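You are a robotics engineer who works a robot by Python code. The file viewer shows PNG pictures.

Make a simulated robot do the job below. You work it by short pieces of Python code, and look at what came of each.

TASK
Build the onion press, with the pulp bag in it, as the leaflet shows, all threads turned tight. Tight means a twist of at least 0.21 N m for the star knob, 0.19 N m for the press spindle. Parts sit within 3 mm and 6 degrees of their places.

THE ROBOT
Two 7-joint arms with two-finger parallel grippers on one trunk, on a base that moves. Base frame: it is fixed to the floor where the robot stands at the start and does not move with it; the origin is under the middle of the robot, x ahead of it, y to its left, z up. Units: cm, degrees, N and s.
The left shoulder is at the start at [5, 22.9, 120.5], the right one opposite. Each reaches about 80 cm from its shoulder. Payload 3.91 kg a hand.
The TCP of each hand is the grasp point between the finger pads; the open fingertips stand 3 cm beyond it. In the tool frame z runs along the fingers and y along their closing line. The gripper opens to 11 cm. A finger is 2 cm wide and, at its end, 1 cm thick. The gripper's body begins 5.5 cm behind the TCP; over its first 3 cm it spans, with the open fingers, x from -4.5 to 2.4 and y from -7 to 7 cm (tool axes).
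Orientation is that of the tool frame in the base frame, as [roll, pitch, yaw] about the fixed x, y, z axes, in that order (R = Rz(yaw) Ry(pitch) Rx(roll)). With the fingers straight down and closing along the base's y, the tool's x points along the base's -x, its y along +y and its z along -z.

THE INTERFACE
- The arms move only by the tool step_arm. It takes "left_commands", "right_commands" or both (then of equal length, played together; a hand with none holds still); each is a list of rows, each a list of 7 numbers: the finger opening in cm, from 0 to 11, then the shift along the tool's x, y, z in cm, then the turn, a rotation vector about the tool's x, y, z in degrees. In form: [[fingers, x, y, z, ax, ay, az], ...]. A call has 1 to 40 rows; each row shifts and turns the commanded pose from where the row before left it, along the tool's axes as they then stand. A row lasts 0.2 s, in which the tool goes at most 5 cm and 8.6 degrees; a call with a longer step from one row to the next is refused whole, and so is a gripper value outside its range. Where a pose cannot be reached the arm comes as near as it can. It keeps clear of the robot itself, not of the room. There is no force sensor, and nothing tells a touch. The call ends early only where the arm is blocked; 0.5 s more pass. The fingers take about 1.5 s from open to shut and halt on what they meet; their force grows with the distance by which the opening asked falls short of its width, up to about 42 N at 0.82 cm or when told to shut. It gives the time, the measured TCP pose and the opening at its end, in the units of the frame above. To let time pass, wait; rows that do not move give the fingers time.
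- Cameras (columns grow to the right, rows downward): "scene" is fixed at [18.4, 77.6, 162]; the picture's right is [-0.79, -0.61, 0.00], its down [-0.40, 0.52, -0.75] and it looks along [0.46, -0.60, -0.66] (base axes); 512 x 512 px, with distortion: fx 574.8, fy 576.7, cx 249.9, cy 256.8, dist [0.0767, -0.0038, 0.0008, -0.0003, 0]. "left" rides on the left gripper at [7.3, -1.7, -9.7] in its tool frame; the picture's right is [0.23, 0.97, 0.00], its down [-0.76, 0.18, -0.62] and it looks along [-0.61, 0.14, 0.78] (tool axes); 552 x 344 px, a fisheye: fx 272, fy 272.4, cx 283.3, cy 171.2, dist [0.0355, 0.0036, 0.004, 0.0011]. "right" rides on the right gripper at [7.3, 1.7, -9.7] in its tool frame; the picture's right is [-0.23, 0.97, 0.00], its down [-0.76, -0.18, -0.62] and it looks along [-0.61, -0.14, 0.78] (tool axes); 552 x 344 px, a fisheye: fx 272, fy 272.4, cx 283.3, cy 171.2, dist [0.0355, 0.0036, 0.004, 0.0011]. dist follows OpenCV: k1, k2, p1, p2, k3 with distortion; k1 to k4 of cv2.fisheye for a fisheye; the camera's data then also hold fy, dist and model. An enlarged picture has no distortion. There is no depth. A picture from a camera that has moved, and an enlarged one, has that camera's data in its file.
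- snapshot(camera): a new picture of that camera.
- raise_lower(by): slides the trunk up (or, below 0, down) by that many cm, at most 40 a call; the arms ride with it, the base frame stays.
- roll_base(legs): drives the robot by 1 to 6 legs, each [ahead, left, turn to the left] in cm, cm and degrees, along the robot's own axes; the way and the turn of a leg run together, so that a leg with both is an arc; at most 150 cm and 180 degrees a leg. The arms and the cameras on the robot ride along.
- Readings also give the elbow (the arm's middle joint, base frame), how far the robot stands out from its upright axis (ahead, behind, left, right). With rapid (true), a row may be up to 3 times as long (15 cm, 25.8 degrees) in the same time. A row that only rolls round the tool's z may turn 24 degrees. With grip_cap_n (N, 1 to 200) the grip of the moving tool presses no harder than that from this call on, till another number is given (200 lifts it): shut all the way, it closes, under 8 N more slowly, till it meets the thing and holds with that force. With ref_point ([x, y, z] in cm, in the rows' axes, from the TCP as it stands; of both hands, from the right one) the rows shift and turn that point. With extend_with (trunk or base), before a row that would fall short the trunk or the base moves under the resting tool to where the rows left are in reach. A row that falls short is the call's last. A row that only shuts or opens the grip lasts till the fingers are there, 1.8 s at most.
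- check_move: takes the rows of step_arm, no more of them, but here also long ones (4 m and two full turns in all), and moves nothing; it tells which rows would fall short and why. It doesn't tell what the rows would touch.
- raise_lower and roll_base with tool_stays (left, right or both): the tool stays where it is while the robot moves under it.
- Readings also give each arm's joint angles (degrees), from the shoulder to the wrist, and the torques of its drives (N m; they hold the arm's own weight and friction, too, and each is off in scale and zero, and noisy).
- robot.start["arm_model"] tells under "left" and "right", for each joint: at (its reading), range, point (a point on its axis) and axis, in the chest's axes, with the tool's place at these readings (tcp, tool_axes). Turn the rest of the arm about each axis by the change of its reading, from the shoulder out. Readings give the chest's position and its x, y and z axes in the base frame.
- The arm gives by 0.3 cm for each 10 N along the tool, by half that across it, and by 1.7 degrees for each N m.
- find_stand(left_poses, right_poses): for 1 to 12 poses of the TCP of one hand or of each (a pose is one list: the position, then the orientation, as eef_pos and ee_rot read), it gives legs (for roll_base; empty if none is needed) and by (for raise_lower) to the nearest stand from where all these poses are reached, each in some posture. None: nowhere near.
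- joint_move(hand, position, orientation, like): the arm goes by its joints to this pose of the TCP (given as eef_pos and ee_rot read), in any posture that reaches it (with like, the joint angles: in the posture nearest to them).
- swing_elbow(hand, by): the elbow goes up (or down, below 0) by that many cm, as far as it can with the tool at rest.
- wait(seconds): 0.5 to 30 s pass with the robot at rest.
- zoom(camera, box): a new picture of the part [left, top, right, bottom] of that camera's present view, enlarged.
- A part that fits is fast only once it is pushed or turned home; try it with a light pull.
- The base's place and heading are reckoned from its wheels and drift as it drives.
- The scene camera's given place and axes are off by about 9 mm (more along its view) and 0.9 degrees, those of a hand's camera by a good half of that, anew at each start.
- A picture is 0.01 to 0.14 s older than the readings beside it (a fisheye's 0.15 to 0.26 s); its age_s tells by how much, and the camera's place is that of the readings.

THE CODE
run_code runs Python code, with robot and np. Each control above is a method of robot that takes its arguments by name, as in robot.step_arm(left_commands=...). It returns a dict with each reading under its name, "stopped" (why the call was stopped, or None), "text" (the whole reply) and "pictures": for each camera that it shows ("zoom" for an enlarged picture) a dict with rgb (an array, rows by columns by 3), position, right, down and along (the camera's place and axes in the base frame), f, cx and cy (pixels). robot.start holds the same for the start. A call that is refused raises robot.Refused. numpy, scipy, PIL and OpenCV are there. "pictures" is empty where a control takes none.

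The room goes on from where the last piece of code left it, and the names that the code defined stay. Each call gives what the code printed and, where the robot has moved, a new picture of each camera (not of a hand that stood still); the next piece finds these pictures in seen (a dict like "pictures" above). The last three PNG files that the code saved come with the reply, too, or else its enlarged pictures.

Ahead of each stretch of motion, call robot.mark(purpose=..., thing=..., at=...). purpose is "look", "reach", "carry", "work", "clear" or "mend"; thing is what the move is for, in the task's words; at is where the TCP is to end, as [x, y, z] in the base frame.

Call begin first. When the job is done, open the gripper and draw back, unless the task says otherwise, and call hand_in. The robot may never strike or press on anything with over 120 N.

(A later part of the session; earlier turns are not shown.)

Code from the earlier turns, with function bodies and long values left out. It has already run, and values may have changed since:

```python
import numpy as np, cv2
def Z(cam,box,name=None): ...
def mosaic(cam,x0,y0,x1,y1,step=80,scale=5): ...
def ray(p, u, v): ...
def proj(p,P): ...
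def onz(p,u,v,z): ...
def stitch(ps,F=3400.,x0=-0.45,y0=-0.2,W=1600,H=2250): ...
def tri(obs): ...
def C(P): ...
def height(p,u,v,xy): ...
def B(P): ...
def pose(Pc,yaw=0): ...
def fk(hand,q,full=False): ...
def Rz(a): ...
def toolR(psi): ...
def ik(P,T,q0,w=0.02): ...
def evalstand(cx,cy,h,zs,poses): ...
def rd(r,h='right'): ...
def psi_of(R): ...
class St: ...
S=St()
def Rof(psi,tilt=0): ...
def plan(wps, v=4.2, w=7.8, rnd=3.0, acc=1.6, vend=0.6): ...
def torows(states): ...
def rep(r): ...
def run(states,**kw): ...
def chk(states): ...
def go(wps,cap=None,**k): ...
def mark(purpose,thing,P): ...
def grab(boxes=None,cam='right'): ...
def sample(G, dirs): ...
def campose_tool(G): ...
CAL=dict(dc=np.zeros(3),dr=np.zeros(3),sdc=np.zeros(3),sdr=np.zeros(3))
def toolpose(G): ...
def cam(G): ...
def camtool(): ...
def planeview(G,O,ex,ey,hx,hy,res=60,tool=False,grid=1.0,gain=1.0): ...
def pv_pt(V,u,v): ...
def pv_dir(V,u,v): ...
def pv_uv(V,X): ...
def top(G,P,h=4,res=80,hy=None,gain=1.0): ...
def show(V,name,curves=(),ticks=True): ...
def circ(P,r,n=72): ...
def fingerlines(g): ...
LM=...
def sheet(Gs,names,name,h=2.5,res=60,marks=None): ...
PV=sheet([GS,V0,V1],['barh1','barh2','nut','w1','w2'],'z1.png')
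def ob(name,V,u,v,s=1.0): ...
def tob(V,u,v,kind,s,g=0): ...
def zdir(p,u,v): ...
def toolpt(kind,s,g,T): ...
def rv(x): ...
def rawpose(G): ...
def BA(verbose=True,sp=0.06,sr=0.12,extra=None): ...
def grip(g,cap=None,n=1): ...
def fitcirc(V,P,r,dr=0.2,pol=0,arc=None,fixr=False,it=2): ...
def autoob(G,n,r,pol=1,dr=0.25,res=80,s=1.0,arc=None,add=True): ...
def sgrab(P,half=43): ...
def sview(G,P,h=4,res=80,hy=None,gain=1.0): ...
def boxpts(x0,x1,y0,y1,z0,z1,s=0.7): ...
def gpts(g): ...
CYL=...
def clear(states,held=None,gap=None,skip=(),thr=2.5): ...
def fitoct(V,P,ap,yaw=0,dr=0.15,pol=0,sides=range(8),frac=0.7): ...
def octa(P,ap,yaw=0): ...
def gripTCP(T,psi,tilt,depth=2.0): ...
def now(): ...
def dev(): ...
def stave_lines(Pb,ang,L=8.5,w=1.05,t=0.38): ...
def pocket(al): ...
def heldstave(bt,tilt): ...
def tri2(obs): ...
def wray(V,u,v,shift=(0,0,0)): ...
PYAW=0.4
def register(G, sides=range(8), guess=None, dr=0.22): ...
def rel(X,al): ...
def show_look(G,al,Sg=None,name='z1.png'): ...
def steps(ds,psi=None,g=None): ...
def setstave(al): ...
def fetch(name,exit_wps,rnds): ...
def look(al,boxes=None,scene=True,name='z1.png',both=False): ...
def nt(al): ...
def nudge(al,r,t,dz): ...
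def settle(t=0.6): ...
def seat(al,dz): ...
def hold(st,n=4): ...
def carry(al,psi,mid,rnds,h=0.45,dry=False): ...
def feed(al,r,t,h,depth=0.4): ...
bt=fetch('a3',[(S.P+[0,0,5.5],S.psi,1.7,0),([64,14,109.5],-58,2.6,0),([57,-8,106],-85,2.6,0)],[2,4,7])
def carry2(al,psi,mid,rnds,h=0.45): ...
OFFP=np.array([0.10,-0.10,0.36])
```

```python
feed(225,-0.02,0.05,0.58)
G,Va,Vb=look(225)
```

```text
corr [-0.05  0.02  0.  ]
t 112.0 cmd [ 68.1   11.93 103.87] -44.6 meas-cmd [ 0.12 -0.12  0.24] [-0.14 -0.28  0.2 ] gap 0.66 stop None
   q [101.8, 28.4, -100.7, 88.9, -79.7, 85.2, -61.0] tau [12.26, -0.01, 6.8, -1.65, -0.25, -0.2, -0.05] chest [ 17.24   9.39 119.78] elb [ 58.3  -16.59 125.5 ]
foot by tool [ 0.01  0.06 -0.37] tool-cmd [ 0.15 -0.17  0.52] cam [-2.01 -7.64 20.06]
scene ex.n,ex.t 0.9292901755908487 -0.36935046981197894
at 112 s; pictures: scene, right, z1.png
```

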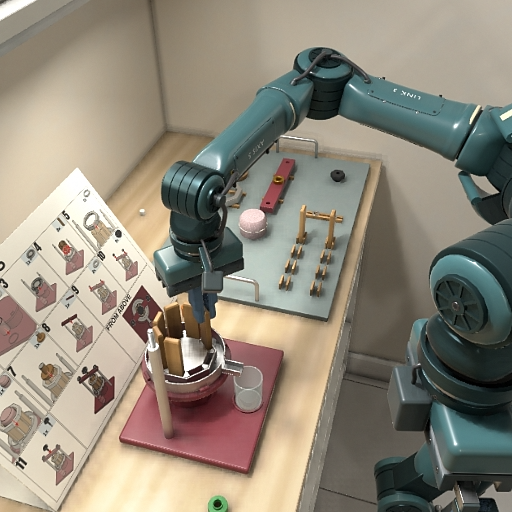

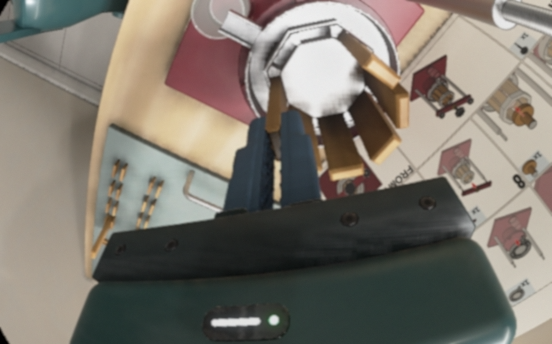

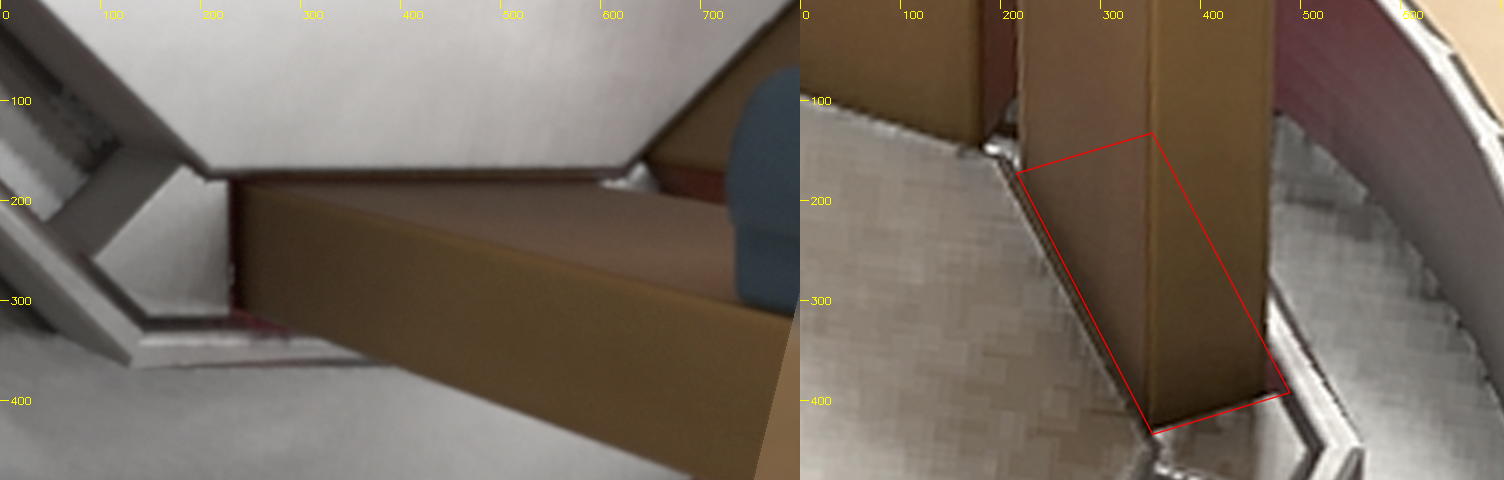

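```python
seat(225,0.98)
bt=fetch('b4',[(S.P+[0,0,5],S.psi,1.7,0),([62,6,108],-56,2.6,0),([61,-14,104],-84,2.6,0)],[2,3,7])
OFFP=np.array([0.12,-0.11,0.42])
carry2(180,-90,[([59,-8,107],-90.3,0,0),([59.5,8,107.3],-89.8,0,0)],[7,4])
G,Va,Vb=look(180)
```

```text
t 112.8 cmd [ 68.1   11.93 102.89] -44.6 meas-cmd [ 0.16 -0.08  0.41] [-0.07 -0.35  0.2 ] gap 0.66 stop None
   q [100.9, 28.4, -101.1, 88.9, -80.5, 84.3, -60.9] tau [10.64, -0.61, 5.74, -1.41, -0.36, -0.43, 0.08] chest [ 17.23   9.38 119.78] elb [ 58.55 -16.33 124.83]
t 113.4 cmd [ 68.1   11.93 102.89] -44.6 meas-cmd [ 0.1  -0.13  0.25] [-0.    0.14  0.2 ] gap 1.68 stop None
   q [100.7, 28.2, -101.1, 88.4, -80.2, 84.6, -61.2] tau [12.1, 0.1, 6.47, -1.4, -0.22, -0.2, 0.02] chest [ 17.24   9.39 119.77] elb [ 58.27 -16.16 124.84]
15
clear {'studR': (1.64, 0.0), 'sta4': (2.13, 15.0), 'p270': (0.63, 0.0), 'p315': (1.93, 0.0), 'p225': (-0.17, 1.0)}
15 rows: every row is in reach
t 116.7 cmd [ 61.62 -26.82  95.5 ] -90.9 meas-cmd [ 0.17  0.01 -0.01] [ 0.1 -0.   0.1] gap 2.58 stop None
   q [96.3, 94.5, -106.4, 111.8, -94.2, 80.7, -55.8] tau [4.73, -0.95, 6.55, -0.31, -0.27, -0.13, 0.04] chest [ 17.12   9.35 120.16] elb [ 35.69 -41.59 119.4 ]
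t 118.2 cmd [ 61.62 -26.82  95.5 ] -90.9 meas-cmd [ 0.08 -0.02  0.17] [0.21 0.6  0.  ] gap 0.69 stop None
   q [96.2, 94.3, -106.4, 111.5, -93.9, 81.1, -56.0] tau [4.83, -1.58, 7.28, -0.78, -0.42, -0.64, -0.06] chest [ 17.08   9.35 120.16] elb [ 36.39 -41.58 119.82]
dev [ 0.26 -0.15  0.08] [ 0.08 -0.02  0.17] bt [-0.02 -0.08  9.43]
17 [ 67.1   14.44 104.56]
clear {'disc': (-0.32, 17.0), 'p270': (2.45, 16.0), 'p90': (2.33, 17.0), 'spout': (1.69, 17.0), 'p225': (0.66, 17.0)}
17 rows: every row is in reach
t 122.5 cmd [ 67.1   14.44 104.56] -89.6 meas-cmd [ 0.19 -0.14  0.44] [ 0.2 -0.1 -0. ] gap 0.69 stop None
   q [98.8, 25.1, -95.8, 87.4, -82.0, 88.2, -13.2] tau [11.99, 0.2, 6.51, -1.42, -0.26, -0.18, 0.02] chest [ 17.08   9.4  120.16] elb [ 58.87 -14.82 124.38]
foot by tool [-0.1   0.03  0.68] tool-cmd [ 0.21 -0.16  0.65] cam [-2.15 -7.55 20.91]
scene ex.n,ex.t 0.9179942295582062 0.3965937398621358
at 123 s; pictures: scene, right, z1.png
```

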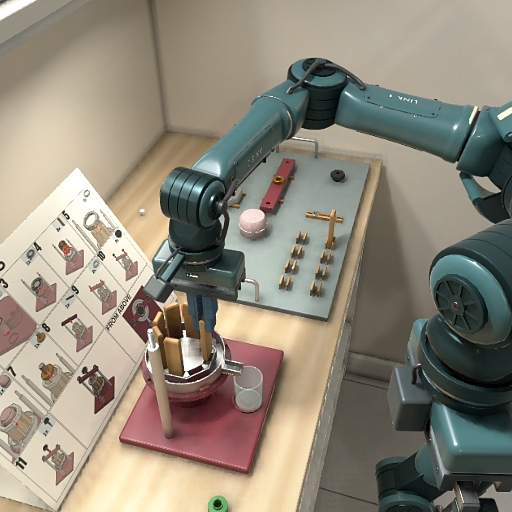

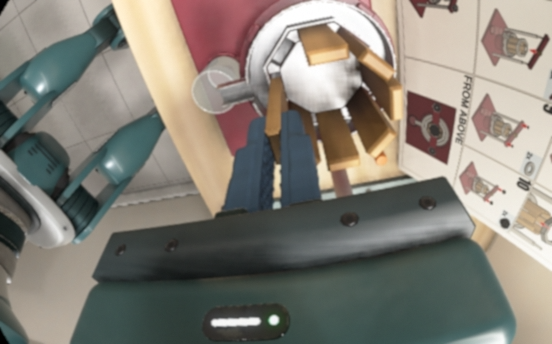

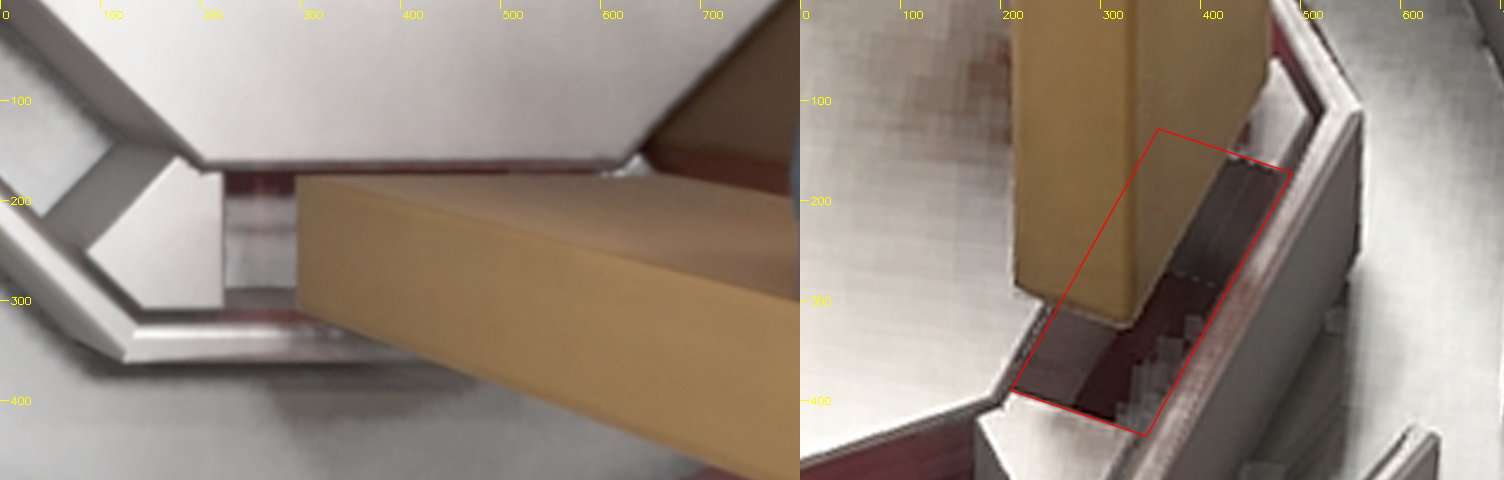

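```python
feed(180,-0.07,0.09,0.75)
G,Va,Vb=look(180)
```

```text
corr [-0.07  0.09  0.  ]
t 124.2 cmd [ 67.03  14.53 103.41] -89.6 meas-cmd [ 0.06 -0.12  0.21] [ 0.1 -0.2 -0. ] gap 0.69 stop None
   q [97.7, 24.9, -96.4, 87.8, -83.1, 87.0, -12.7] tau [12.17, -0.64, 6.77, -1.18, -0.05, -0.16, 0.0] chest [ 17.09   9.4  120.16] elb [ 58.75 -14.49 123.82]
foot by tool [ 0.06 -0.08 -0.6 ] tool-cmd [ 0.1  -0.13  0.52] cam [-1.96 -7.67 19.63]
scene ex.n,ex.t 0.9179942295582062 0.3965937398621358
at 124 s; pictures: scene, right, z1.png
```

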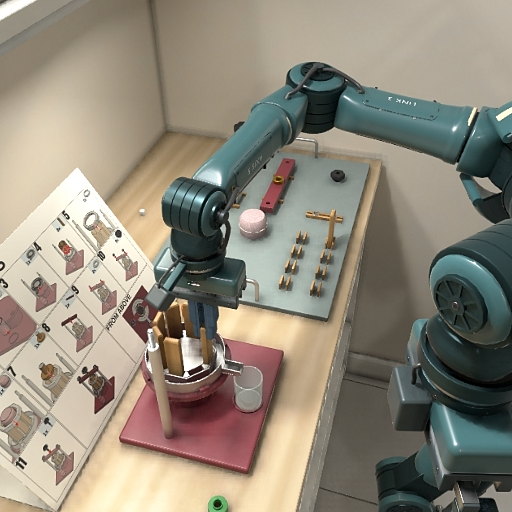

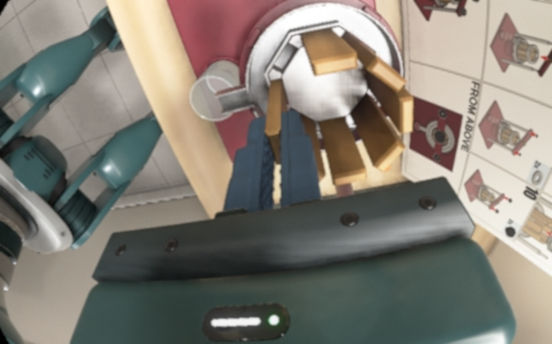

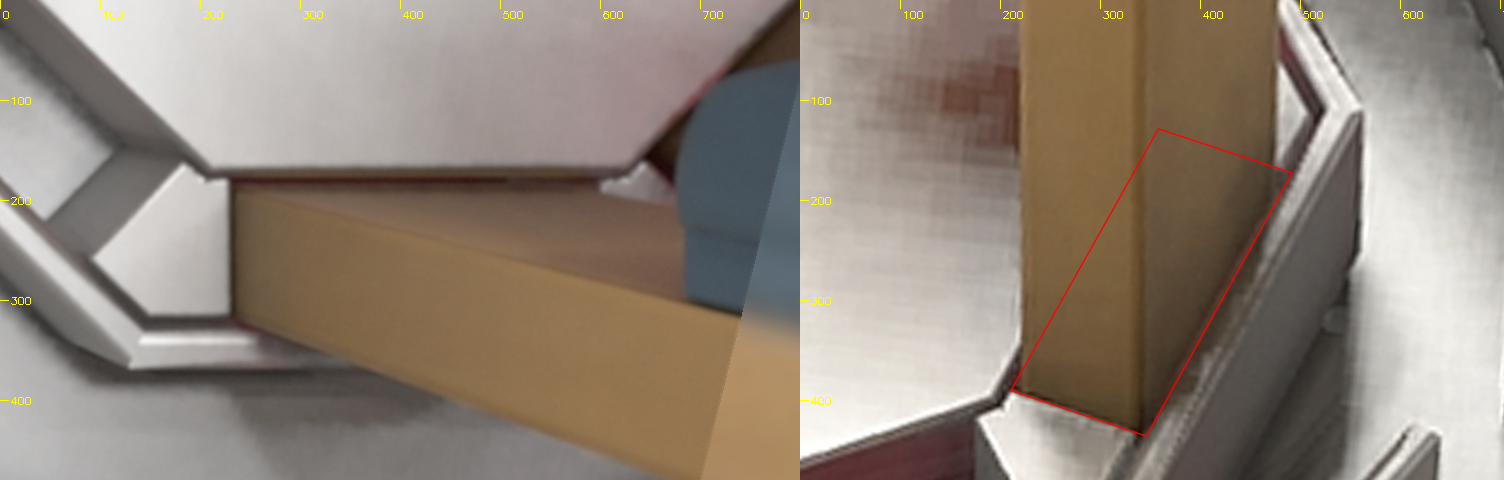

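```python
seat(180,0.9)
bt=fetch('a4',[(S.P+[0,0,5],S.psi,1.7,0),([61,8,108],-90,2.6,0),([56.5,-14,104],-90.7,2.6,0)],[2,3,7])
OFFP=np.array([0.12,-0.13,0.42])
carry2(135,-135,[([57,-8,107],-105,0,0),([59,16,107.5],-130,0,0)],[7,4])
G,Va,Vb=look(135)
```

```text
t 125.1 cmd [ 67.03  14.53 102.51] -89.6 meas-cmd [-0.   -0.08  0.46] [ 0.  -0.1  0.2] gap 0.69 stop None
   q [97.0, 24.8, -96.7, 87.6, -83.5, 86.5, -12.8] tau [9.47, -0.66, 4.69, -1.2, -0.09, -0.39, -0.07] chest [ 17.05   9.38 120.17] elb [ 58.82 -14.55 123.39]
t 125.7 cmd [ 67.03  14.53 102.51] -89.6 meas-cmd [ 0.1  -0.13  0.06] [ 0.  -0.1  0.2] gap 1.71 stop None
   q [96.7, 24.8, -96.9, 87.7, -83.7, 86.2, -12.7] tau [12.14, 0.57, 6.74, -1.46, -0.19, -0.18, -0.08] chest [ 17.08   9.4  120.15] elb [ 58.75 -14.73 123.3 ]
16
clear {'studL': (2.16, 0.0), 'p270': (1.96, 0.0), 'p90': (1.66, 0.0), 'p225': (0.66, 0.0), 'p180': (-0.22, 1.3)}
16 rows: every row is in reach
t 129.4 cmd [ 55.63 -26.73  95.5 ] -90.9 meas-cmd [ 0.32 -0.08  0.07] [ 0.2 -0.2  0.1] gap 2.65 stop None
   q [93.7, 105.0, -103.6, 123.9, -96.4, 82.1, -54.2] tau [2.23, -0.21, 5.58, 0.03, -0.31, -0.23, 0.06] chest [ 17.23   9.34 119.61] elb [ 30.42 -42.36 118.76]
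t 130.7 cmd [ 55.63 -26.73  95.5 ] -90.9 meas-cmd [ 0.08 -0.13 -0.05] [0.11 0.5  0.2 ] gap 0.69 stop None
   q [93.6, 104.9, -103.6, 123.8, -96.1, 82.4, -54.2] tau [3.0, -1.21, 6.9, -0.7, -0.47, -0.65, 0.04] chest [ 17.21   9.34 119.62] elb [ 30.51 -42.36 118.87]
dev [ 0.25 -0.17  0.19] [ 0.08 -0.13 -0.05] bt [ 0.02 -0.08  9.39]
19 [ 68.12  16.97 104.52]
clear {'disc': (-0.32, 19.0), 'p90': (0.51, 18.0), 'p45': (2.42, 19.0), 'p225': (2.49, 19.0), 'p180': (0.61, 19.0)}
19 rows: every row is in reach
t 135.4 cmd [ 68.12  16.97 104.52] -134.6 meas-cmd [ 0.14 -0.09  0.26] [-0.  -0.   0.1] gap 0.68 stop None
   q [96.6, 19.8, -93.9, 80.5, -83.7, 89.5, 30.6] tau [13.1, 0.29, 6.25, -1.13, -0.23, -0.15, 0.02] chest [ 17.26   9.36 120.52] elb [ 58.96 -11.91 123.7 ]
foot by tool [-0.08 -0.09  0.52] tool-cmd [ 0.22 -0.11  0.49] cam [-2.13 -7.65 20.7 ]
scene ex.n,ex.t 0.33411173284834783 0.9425334741923356
at 135 s; pictures: scene, right, z1.png
```

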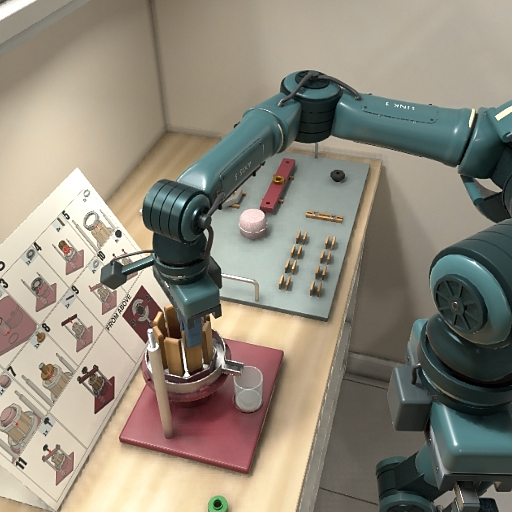

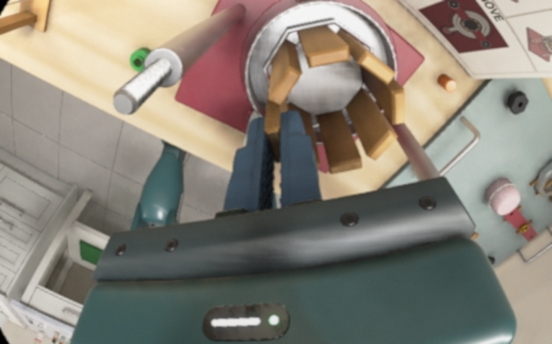

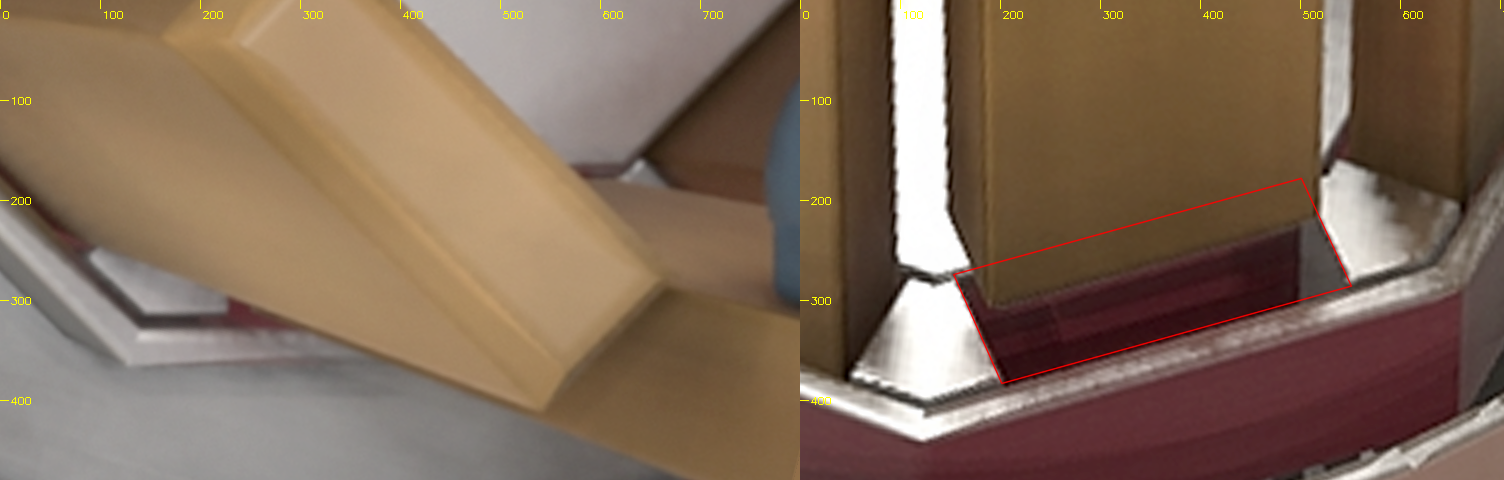

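```python
feed(135,-0.06,-0.10,0.54)
G,Va,Vb=look(135)
```

```text
corr [-0.11 -0.03  0.  ]
t 137.1 cmd [ 68.01  16.94 103.58] -134.6 meas-cmd [ 0.1  -0.13  0.16] [-0.07 -0.07  0.1 ] gap 0.68 stop None
   q [95.8, 20.0, -94.4, 81.0, -84.4, 88.5, 30.9] tau [12.8, 0.45, 6.72, -1.08, -0.23, -0.13, 0.03] chest [ 17.26   9.36 120.52] elb [ 58.91 -11.72 123.41]
foot by tool [ 0.06  0.05 -0.55] tool-cmd [ 0.14 -0.09  0.36] cam [-2.   -7.49 19.63]
scene ex.n,ex.t 0.33411173284834783 0.9425334741923356
at 137 s; pictures: scene, right, z1.png
```

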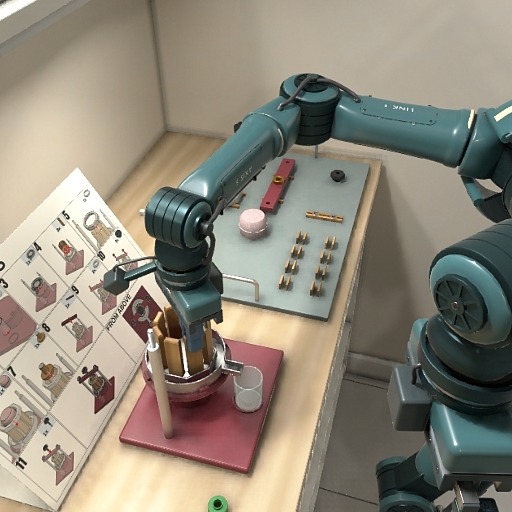

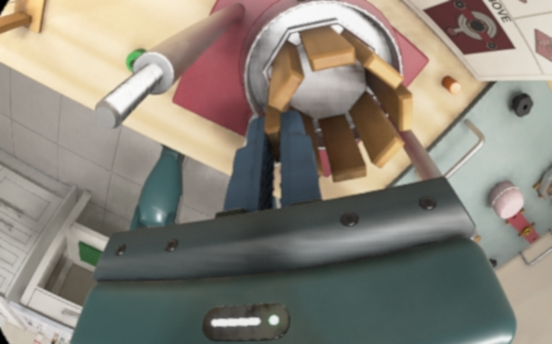

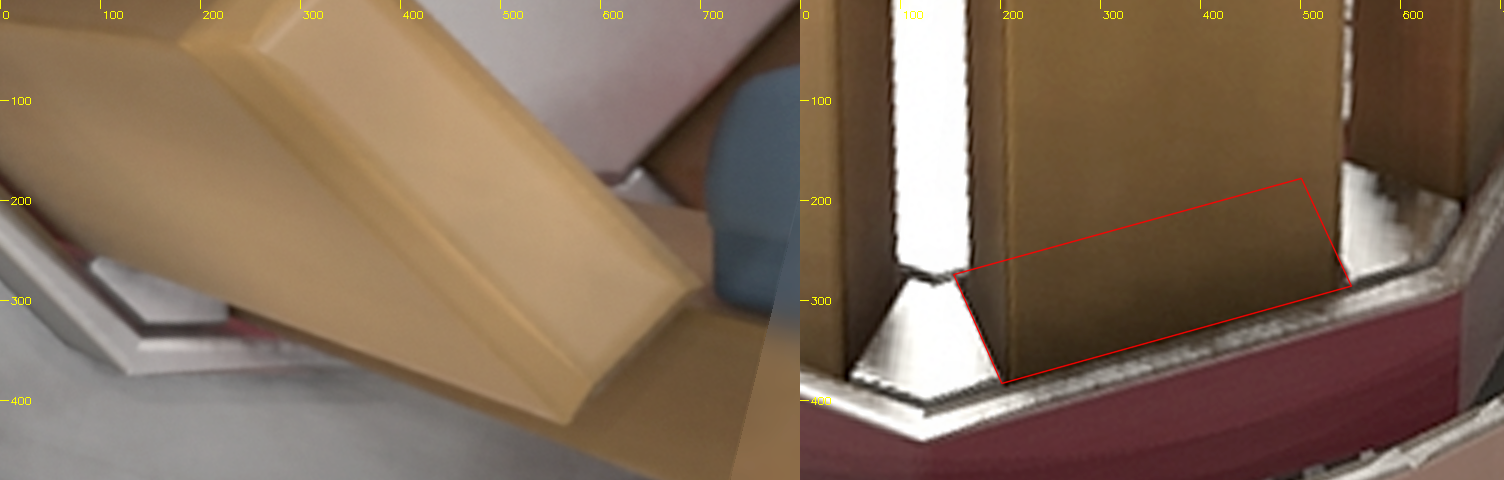

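```python
seat(135,0.88)
P2=dict(hoop=([82.6,-37.2,89.8],-90),bag=([72.2,-27.5,92],-90),plate=([82.5,-47.3,91],-90),spin=([82.3,-55,96],-90),bar=([70.9,-44,90],-90),w1=([60.5,-35.9,89.8],-90),w2=([56.5,-35.8,89.8],-90),w2h=([56.5,-35.8,100],-90),k2=([58.3,-51.3,89.5],-90),k1=([83.5,-12.6,89.5],-90),post=([70.8,23,116],-90),post2=([70.8,23,111],0),postR=([70.9,5.5,111],-90),ctr=([70.85,14.3,120],-90))
q0=np.array([100,70,-105,90,-90,80,-60.])
for h,cy in ((35,-6),(42,-8)):
    off=Rz(h)@[5,-22.9,0]; print('h',h,'shoulder',np.array([18.5,cy,0])+off); evalstand(18.5,cy,h,120.5,P2)
print(S.r['robot x, y, heading'],S.r['stands out'])
```

```text
t 138.0 cmd [ 68.01  16.94 102.7 ] -134.6 meas-cmd [0.08 0.01 0.18] [-0.14 -0.28  0.1 ] gap 0.68 stop None
   q [95.3, 19.8, -95.6, 81.0, -84.7, 87.2, 31.1] tau [11.28, -0.78, 5.64, -1.06, -0.07, -0.44, 0.07] chest [ 17.06   9.35 120.65] elb [ 58.86 -11.55 123.25]
t 138.6 cmd [ 68.01  16.94 102.7 ] -134.6 meas-cmd [ 0.13 -0.04  0.05] [ 0.21 -0.07  0.  ] gap 1.69 stop None
   q [95.1, 20.1, -95.6, 81.3, -84.8, 86.7, 31.0] tau [12.39, 0.43, 6.91, -1.34, -0.24, -0.24, -0.03] chest [ 17.1    9.37 120.63] elb [ 59.18 -11.7  122.96]
h 35 shoulder [ 35.73 -21.89   0.  ]
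hoop     e=0.00 [ 35.  88. -55.  76. -87.  70. -68.] [ 56. -46. 119.]
bag      e=0.00 [ 10. 101. -37. 110. -89.  61. -39.] [ 54. -47. 125.]
plate    e=0.00 [  8.  94. -37.  62. -72.  66. -88.] [ 55. -46. 121.]
spin     e=0.00 [  11.   96.  -39.   48.  -66.   74. -103.] [ 54. -47. 123.]
bar      e=0.00 [ 21. 113. -70.  98. -67.  43. -75.] [ 50. -48. 130.]
w1       e=0.00 [ 23. 120. -76. 127. -94.  35. -41.] [ 48. -48. 133.]
w2       e=0.00 [  23.  123.  -81.  134. -104.   31.  -33.] [ 47. -47. 135.]
w2h      e=0.00 [ 61. 137. -82. 139. -86.  66. -52.] [ 34. -51. 131.]
k2       e=0.00 [  21.  125.  -95.  108.  -48.   23. -102.] [ 46. -47. 136.]
k1       e=0.00 [ 74.  61. -88.  77. -95.  76. -38.] [ 64. -34. 116.]
post     e=0.00 [ 109.    2. -103.   39.  -69.   98.  -19.] [ 60.  -4. 130.]
post2    e=0.00 [ 104.    5. -101.   46.  -73.   93. -105.] [ 61.  -5. 128.]
postR    e=0.00 [ 112.   41. -104.   91.  -73.   90.   -7.] [ 65. -24. 129.]
ctr      e=0.00 [ 120.   20. -107.   65.  -63.   97.  -13.] [ 62. -14. 135.]
h 42 shoulder [ 37.54 -21.67   0.  ]
hoop     e=0.00 [ 14. 101. -51.  81. -71.  56. -69.] [ 58. -44. 125.]
bag      e=0.00 [ 21. 110. -55. 114. -85.  52. -38.] [ 56. -45. 129.]
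plate    e=0.00 [ 18. 104. -65.  68. -55.  55. -92.] [ 57. -45. 126.]
spin     e=0.00 [  23.  106.  -72.   54.  -46.   64. -107.] [ 56. -46. 127.]
bar      e=0.00 [ 21. 119. -81. 101. -58.  35. -80.] [ 53. -46. 133.]
w1       e=0.00 [ 18. 126. -82. 130. -96.  24. -37.] [ 52. -44. 136.]
w2       e=0.00 [  21.  128.  -90.  136. -111.   23.  -25.] [ 50. -45. 137.]
w2h      e=0.01 [ 61. 147. -88. 142. -85.  62. -54.] [ 34. -50. 133.]
k2       e=0.00 [  25.  129. -107.  110.  -39.   19. -112.] [ 48. -46. 136.]
k1       e=0.00 [ 68.  70. -83.  83. -96.  76. -35.] [ 65. -35. 116.]
post     e=0.00 [ 111.   11. -105.   47.  -68.   96.  -14.] [ 62.  -5. 131.]
post2    e=0.00 [ 105.   14. -103.   52.  -73.   92. -101.] [ 63.  -6. 128.]
postR    e=0.00 [ 113.   49. -104.   95.  -75.   92.   -3.] [ 67. -24. 129.]
ctr      e=0.00 [ 121.   28. -108.   70.  -64.   97.   -9.] [ 64. -15. 134.]
[12.58, 14.55, 36.5] [60.8, 29.5, 53.3, 38.0]
at 139 s; pictures: scene, right
```

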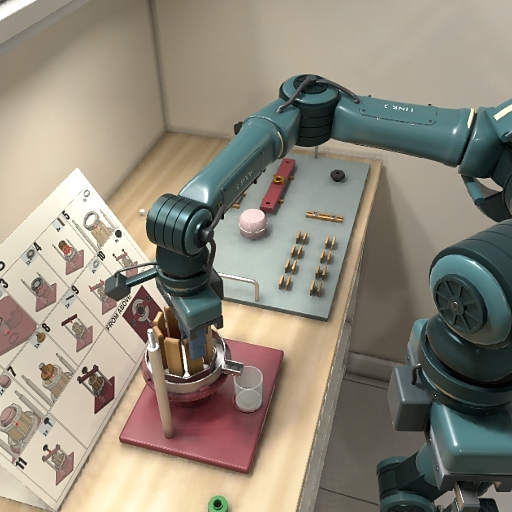

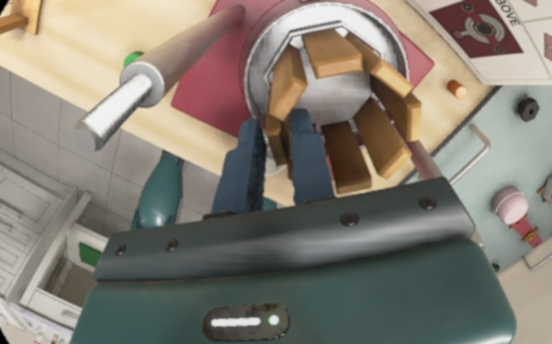

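```python
mark('reach','hoop',[82.5,-37.2,90])
st=plan([(S.P+[0,0,5],S.psi,1.7,0),([62.5,9,111],-120,5,0),([63,-5,111],-100,9,0),([70,-17,108],-90.9,10.4,0)],rnd=[2,4,6]); clear(st); r=chk(st)
run(hold(st,2))
V20=grab()
Sg=sgrab([70.85,14.3,99.5],48); 
cv=[stave_lines(pocket(a)-[0,0,1.3],a+PYAW,L=8.38,w=0.98,t=0.28)[1] for a in range(0,360,45)]
show(sview(Sg,[70.85,14.3,99.5],6.5,75),'z2.png',cv)
show(top(V20,[82.5,-37.2,88.4],7,60),'z1.png')
```

```text
clear {'p90': (0.51, 0.0), 'p45': (1.9, 0.0), 'p225': (1.81, 0.0), 'p180': (0.41, 0.0), 'p135': (-0.23, 0.0)}
13 rows: every row is in reach
t 141.8 cmd [ 70. -17. 108.] -90.9 meas-cmd [0.19 0.08 0.08] [0.1 0.2 0.1] gap 10.3 stop None
   q [101.0, 70.8, -91.6, 97.9, -85.1, 98.3, -46.1] tau [8.55, -1.62, 6.85, -0.91, -0.28, -0.1, 0.07] chest [ 17.09   9.28 120.46] elb [ 47.27 -35.74 122.83]
at 142 s; pictures: scene, right, z2.png, z1.png
```

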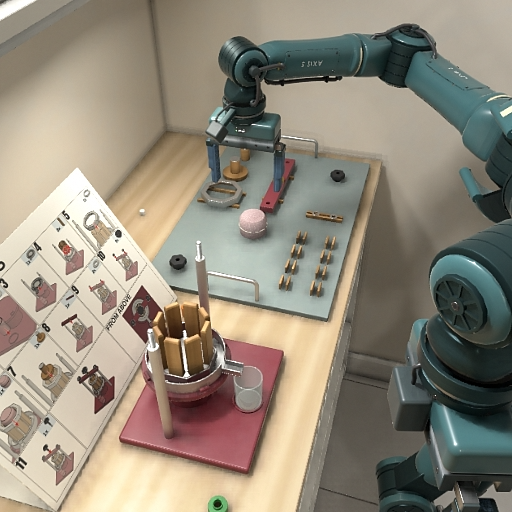

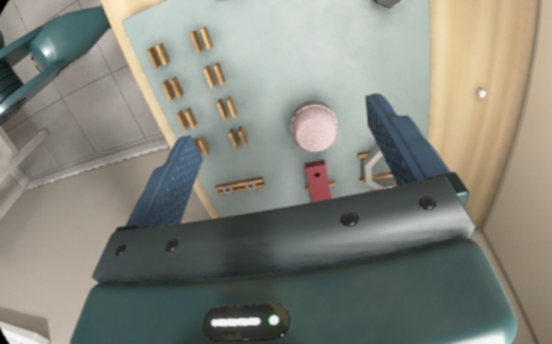

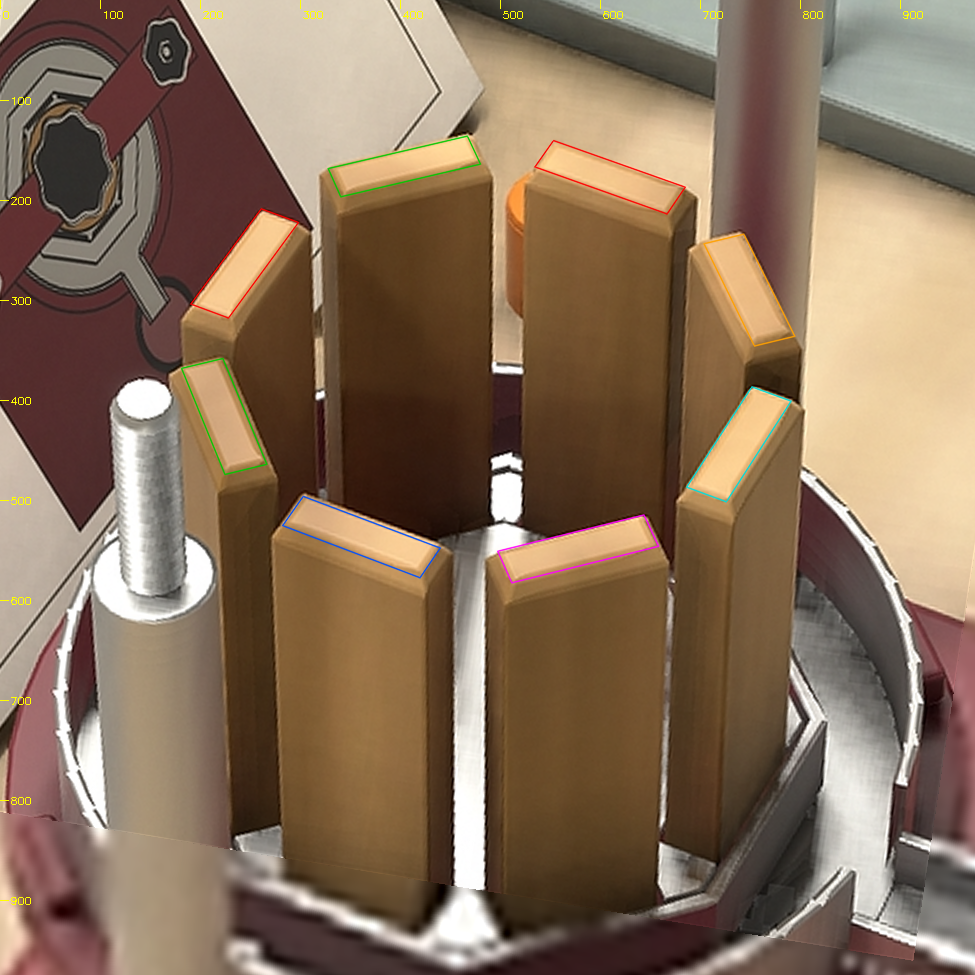

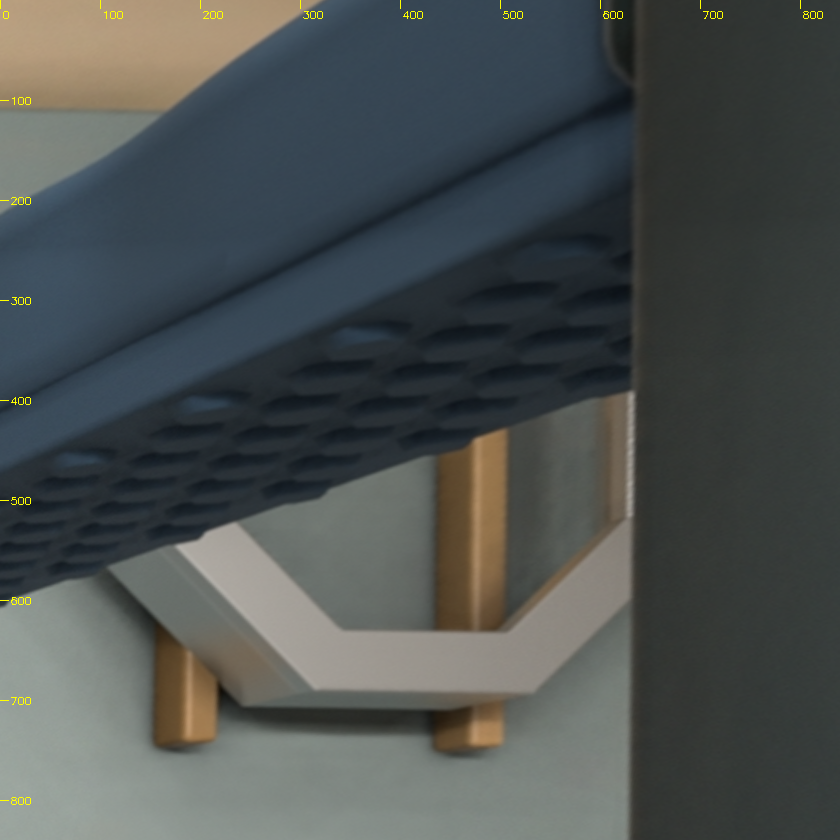

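```python
hc=36.55-21; D=Rz(-hc)@np.array([18.2-17.15,-6.7-9.33,0]); t=np.radians(38-hc)
V=np.array([[np.sin(t)/t,-(1-np.cos(t))/t],[(1-np.cos(t))/t,np.sin(t)/t]]); v=np.linalg.solve(V,D[:2]); print(v,np.degrees(t))
r=robot.roll_base(legs=[[float(v[0]),float(v[1]),float(np.degrees(t))]],tool_stays='right'); S.r=r; print(r['text']); rep(r)
settle(0.6)
V21=grab(); V21['stand']=1
PV.update(sheet([V20,V21],['barh1','w1','w2','hoopv1','hoopv2'],'z1.png',h=1.5,res=100,marks=1))
```

```text
[ -6.32 -14.88] 22.450000000000003
time: 145.8
left_eef_pos: [15.07, 35.63, 120.09]
left_ee_rot: [-180.0, 0.0, -121.4]
left_finger_gap: 11.04
left_joint angles: [-11.9, 128.4, 45.4, 130.0, -43.5, 85.2, -122.3]
left_joint torques: [5.79, 5.36, 3.28, -4.6, -0.01, 0.01, 0.03]
left_elbow: [-14.78, 33.79, 139.98]
right_eef_pos: [71.4, 9.31, 108.2]
right_ee_rot: [-180.0, -0.2, 109.8]
right_finger_gap: 10.3
right_joint angles: [101.3, 87.4, -88.5, 118.0, -83.4, 100.8, -19.8]
right_joint torques: [5.34, -1.8, 6.16, -1.29, -0.21, -0.2, 0.04]
right_elbow: [69.29, -20.18, 121.38]
trunk travel left (down, up): [-42.5, 7.8]
robot x, y, heading: [19.07, 0.51, 58.8]
stands out: [43.0, 29.5, 53.3, 59.8]
chest position: [19.15, 0.61, 120.38]
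chest axes: [[0.5199, 0.8542, 0.0001], [-0.8542, 0.5199, 0.0001], [0.0001, -0.0001, 1.0]]
t 145.8 cmd [ 70. -17. 108.] -90.9 meas-cmd [-0.01  0.1   0.2 ] [ 0.2 -0.  -0.3] gap 10.3 stop None
   q [101.3, 87.4, -88.5, 118.0, -83.4, 100.8, -19.8] tau [5.34, -1.8, 6.16, -1.29, -0.21, -0.2, 0.04] chest [ 18.1   -6.29 120.38] elb [ 57.46 -43.67 121.38]
t 146.4 cmd [ 70. -17. 108.] -90.9 meas-cmd [0.   0.13 0.2 ] [ 0.2 -0.  -0.3] gap 10.3 stop None
   q [101.3, 87.4, -88.5, 118.0, -83.4, 100.8, -19.8] tau [5.37, -1.71, 5.95, -1.59, -0.24, -0.15, -0.03] chest [ 18.1   -6.28 120.38] elb [ 57.46 -43.67 121.38]
at 146 s; pictures: scene, left, z1.png
```

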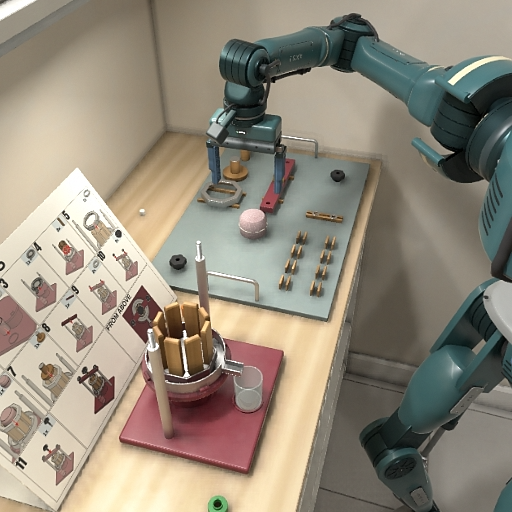

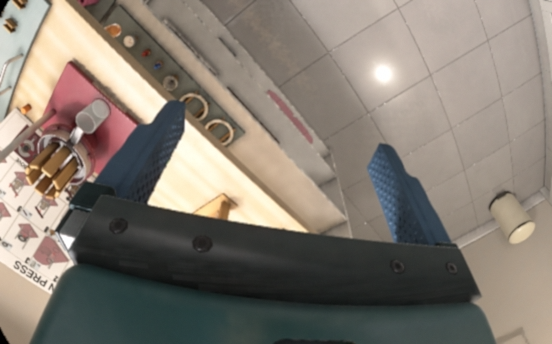

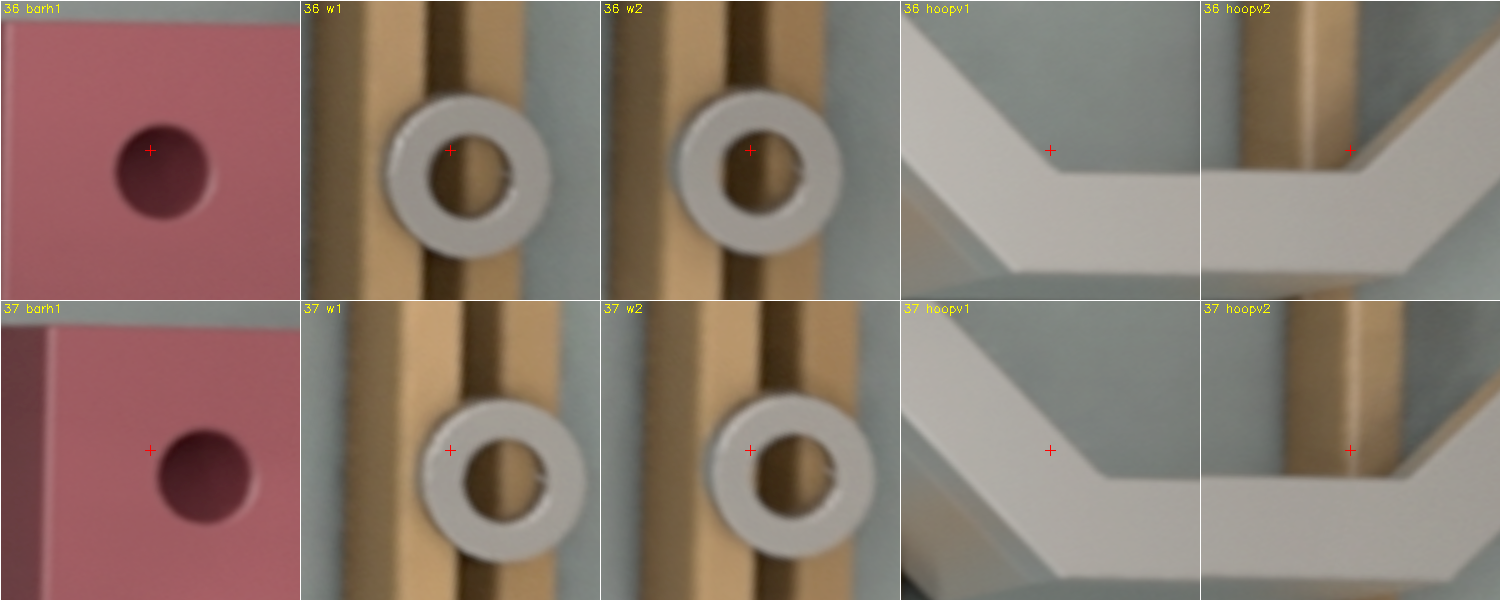

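```python
for gid,pts in {36:[(163,171),(170,177),(160,172),(160,172),(162,171)],37:[(204,176),(205,180),(194,176),(208,178),(208,179)]}.items():
    for n,p in zip(['barh1','w1','w2','hoopv1','hoopv2'],pts): ob(n,PV[(gid,n)],*p)
BA(False)
STAND=1
def standT(P,s=None):
    b=CAL['stands'][(s or STAND)-1]; return Rz(b[2])@(np.array(P,float)-[70,0,0])+[70+b[0],b[1],0]
def standI(P):
    b=CAL['stands'][STAND-1]; return Rz(-b[2])@(np.array(P,float)-[70+b[0],b[1],0])+[70,0,0]
def spsi(): return CAL['stands'][STAND-1][2]
def toolpose(G):
    if 'TP' in G: return G['TP'],G['TR']
    P,R=rawpose(G); s=G.get('stand',0)
    if s: P=standT(P,s); R=Rz(CAL['stands'][s-1][2])@R
    return P,R
_grab=grab
def grab(boxes=None):
    G=_grab(boxes); G['stand']=STAND; return G
OFF0=np.array([0.08,-0.03,0.15])
def cmd(P): return standI(P)-OFF0
for n in ['barh1','barh2','w1','w2','hoopv0','hoopv1','hoopv2','hoopv3','knob1','knob2','shL','shR','nut']: print(n,LM[n])
HP=np.array([(LM['hoopv3'][0]+LM['hoopv1'][0])/2,(LM['hoopv1'][1]+LM['hoopv2'][1])/2-0.03,LM['hoopv1'][2]]); print(HP)
OFF=standT(S.P+OFF0)-S.P; print(OFF)
Pk=cmd([HP[0],HP[1],HP[2]+1.7]); ps_=-90.8-spsi()
st=plan([(Pk+[-2,3,10],ps_,10.4),(Pk+[0,0,3.2],ps_,10.4)],rnd=5); clear(st); r=chk(st)
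run(hold(st,3))
V22=grab([[x,y,x+100,y+100] for y in (20,100,150) for x in (170,250,330)]); show(top(V22,HP,6,70),'z1.png',[octa(HP,3.35,-0.8),octa(HP,4.35,-0.8)])
```

```text
cost 38.14855278804872 dc [ 0.31  0.41 -1.1 ] [0.03 0.02 0.05] dr [-0.23 -0.23  0.58] [0.06 0.09 0.07]
scene [-0.07 -0.76  0.68  0.1  -0.97 -0.42] [0.16 0.13 0.24 0.09 0.1  0.07]
T [ 0.94  0.08  0.4   2.28  4.59  2.52 -6.41  0.96  0.04] stands [0.05 0.5  0.26]
barh1 [ 71.04 -35.18  88.35]
barh2 [ 70.74 -52.72  88.35]
w1 [ 60.43 -35.91  87.09]
w2 [ 56.5  -35.79  87.08]
hoopv0 [ 81.2  -33.88  88.41]
hoopv1 [ 79.18 -35.81  88.41]
hoopv2 [ 79.15 -38.55  88.41]
hoopv3 [ 85.87 -35.88  88.41]
knob1 [ 83.5  -12.58  88.15]
knob2 [ 58.26 -51.22  88.16]
shL [ 70.79  23.02 106.61]
shR [ 70.91   5.45 106.61]
nut [ 70.89 -43.93  89.18]
[ 82.53 -37.21  88.41]
[0.21 0.47 0.15]
clear {}
10 rows: every row is in reach
t 149.1 cmd [ 82.22 -37.74  93.16] -91.06 meas-cmd [-0.12 -0.1   0.01] [ 0.2  -0.   -0.14] gap 10.3 stop None
   q [83.5, 95.1, -99.7, 79.0, -86.0, 74.2, -67.9] tau [4.35, 1.55, 6.29, -0.85, -0.26, -0.17, 0.04] chest [ 18.1   -6.28 120.38] elb [ 54.14 -46.52 120.22]
at 149 s; pictures: scene, right, z1.png
```

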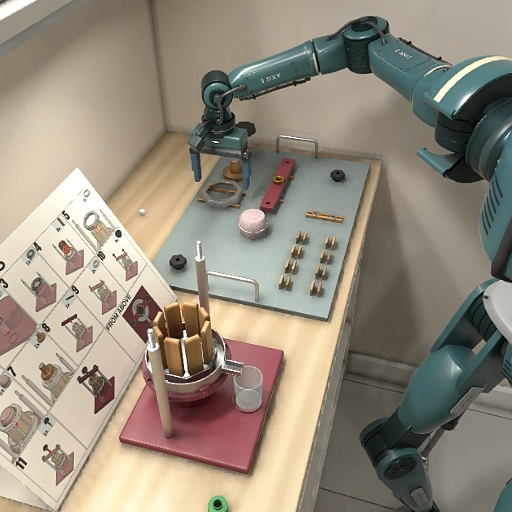

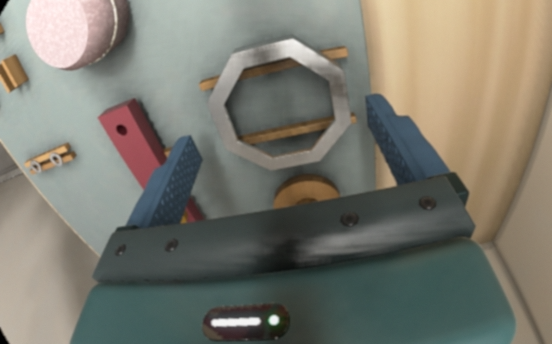

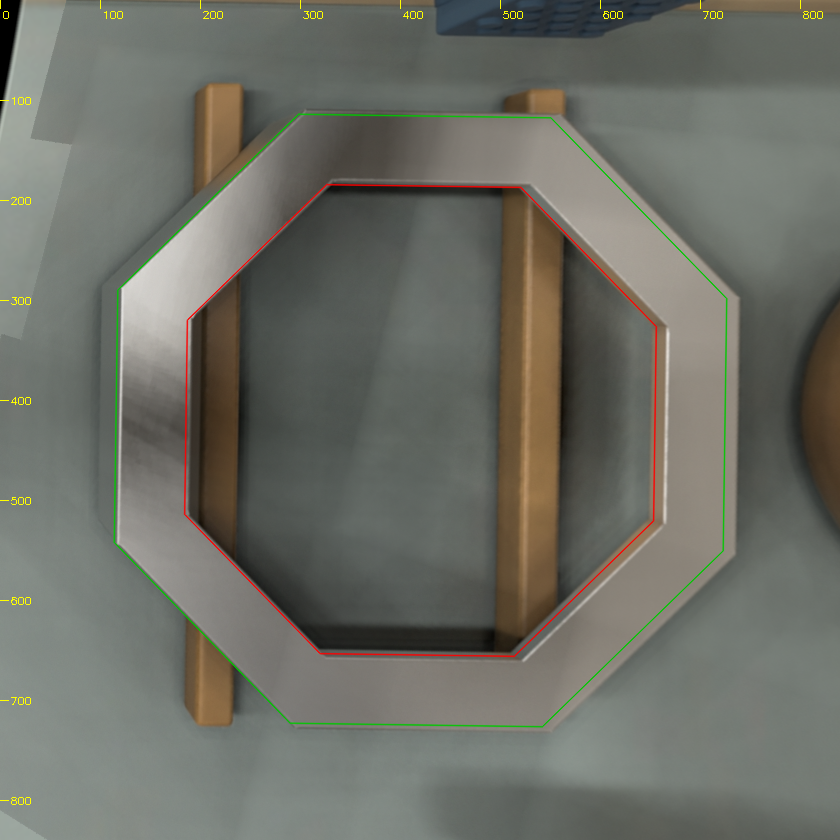

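```python
V=top(V22,HP,6,70); x,q=fitoct(V,HP+[0,-0.1,0],4.42,-0.8,dr=0.1,sides=[0,4,5,6,7,2]); P,R=toolpose(V22); print(x,q,P,psi_of(R))
Pk=S.P+[x[0]-P[0],x[1]-P[1],0]; Pk[2]=cmd(HP+[0,0,1.7])[2]; print(Pk)
go([(Pk+[0,0,1.6],S.psi,10.0),(Pk,S.psi,9.8)],rnd=0.6,acc=0.9,vend=0.4)
grip(0,25)
V23=grab([[x,y,x+110,y+110] for y in (30,120) for x in (170,270)])
V=planeview(V23,[0,0,1.7],[0,1,0],[-1,0,0],6,6,60,tool=True); show(V,'z1.png',[octa([0,0,1.7],4.42)])
```

```text
[ 82.52 -37.33   4.4   -0.94] 0.8787878787878788 [ 82.38 -37.38  93.32] -90.91860455934228
[ 82.35 -37.69  89.96]
t 150.2 cmd [ 82.35 -37.69  89.96] -91.06 meas-cmd [-0.08 -0.06  0.03] [ 0.2   0.1  -0.14] gap 9.92 stop None
   q [80.1, 92.6, -102.6, 76.7, -83.8, 68.2, -68.4] tau [4.21, 1.95, 5.87, -1.04, -0.26, -0.19, 0.09] chest [ 18.11  -6.29 120.38] elb [ 55.57 -45.67 120.01]
t 151.2 cmd [ 82.35 -37.69  89.96] -91.06 meas-cmd [-0.05 -0.13  0.03] [ 0.2   0.1  -0.04] gap 8.68 stop None
   q [80.1, 92.6, -102.6, 76.5, -83.7, 68.2, -68.6] tau [4.41, 1.71, 5.99, -1.55, -0.24, -0.15, 0.0] chest [ 18.1   -6.28 120.38] elb [ 55.57 -45.67 120.01]
at 151 s; pictures: scene, right, z1.png
```

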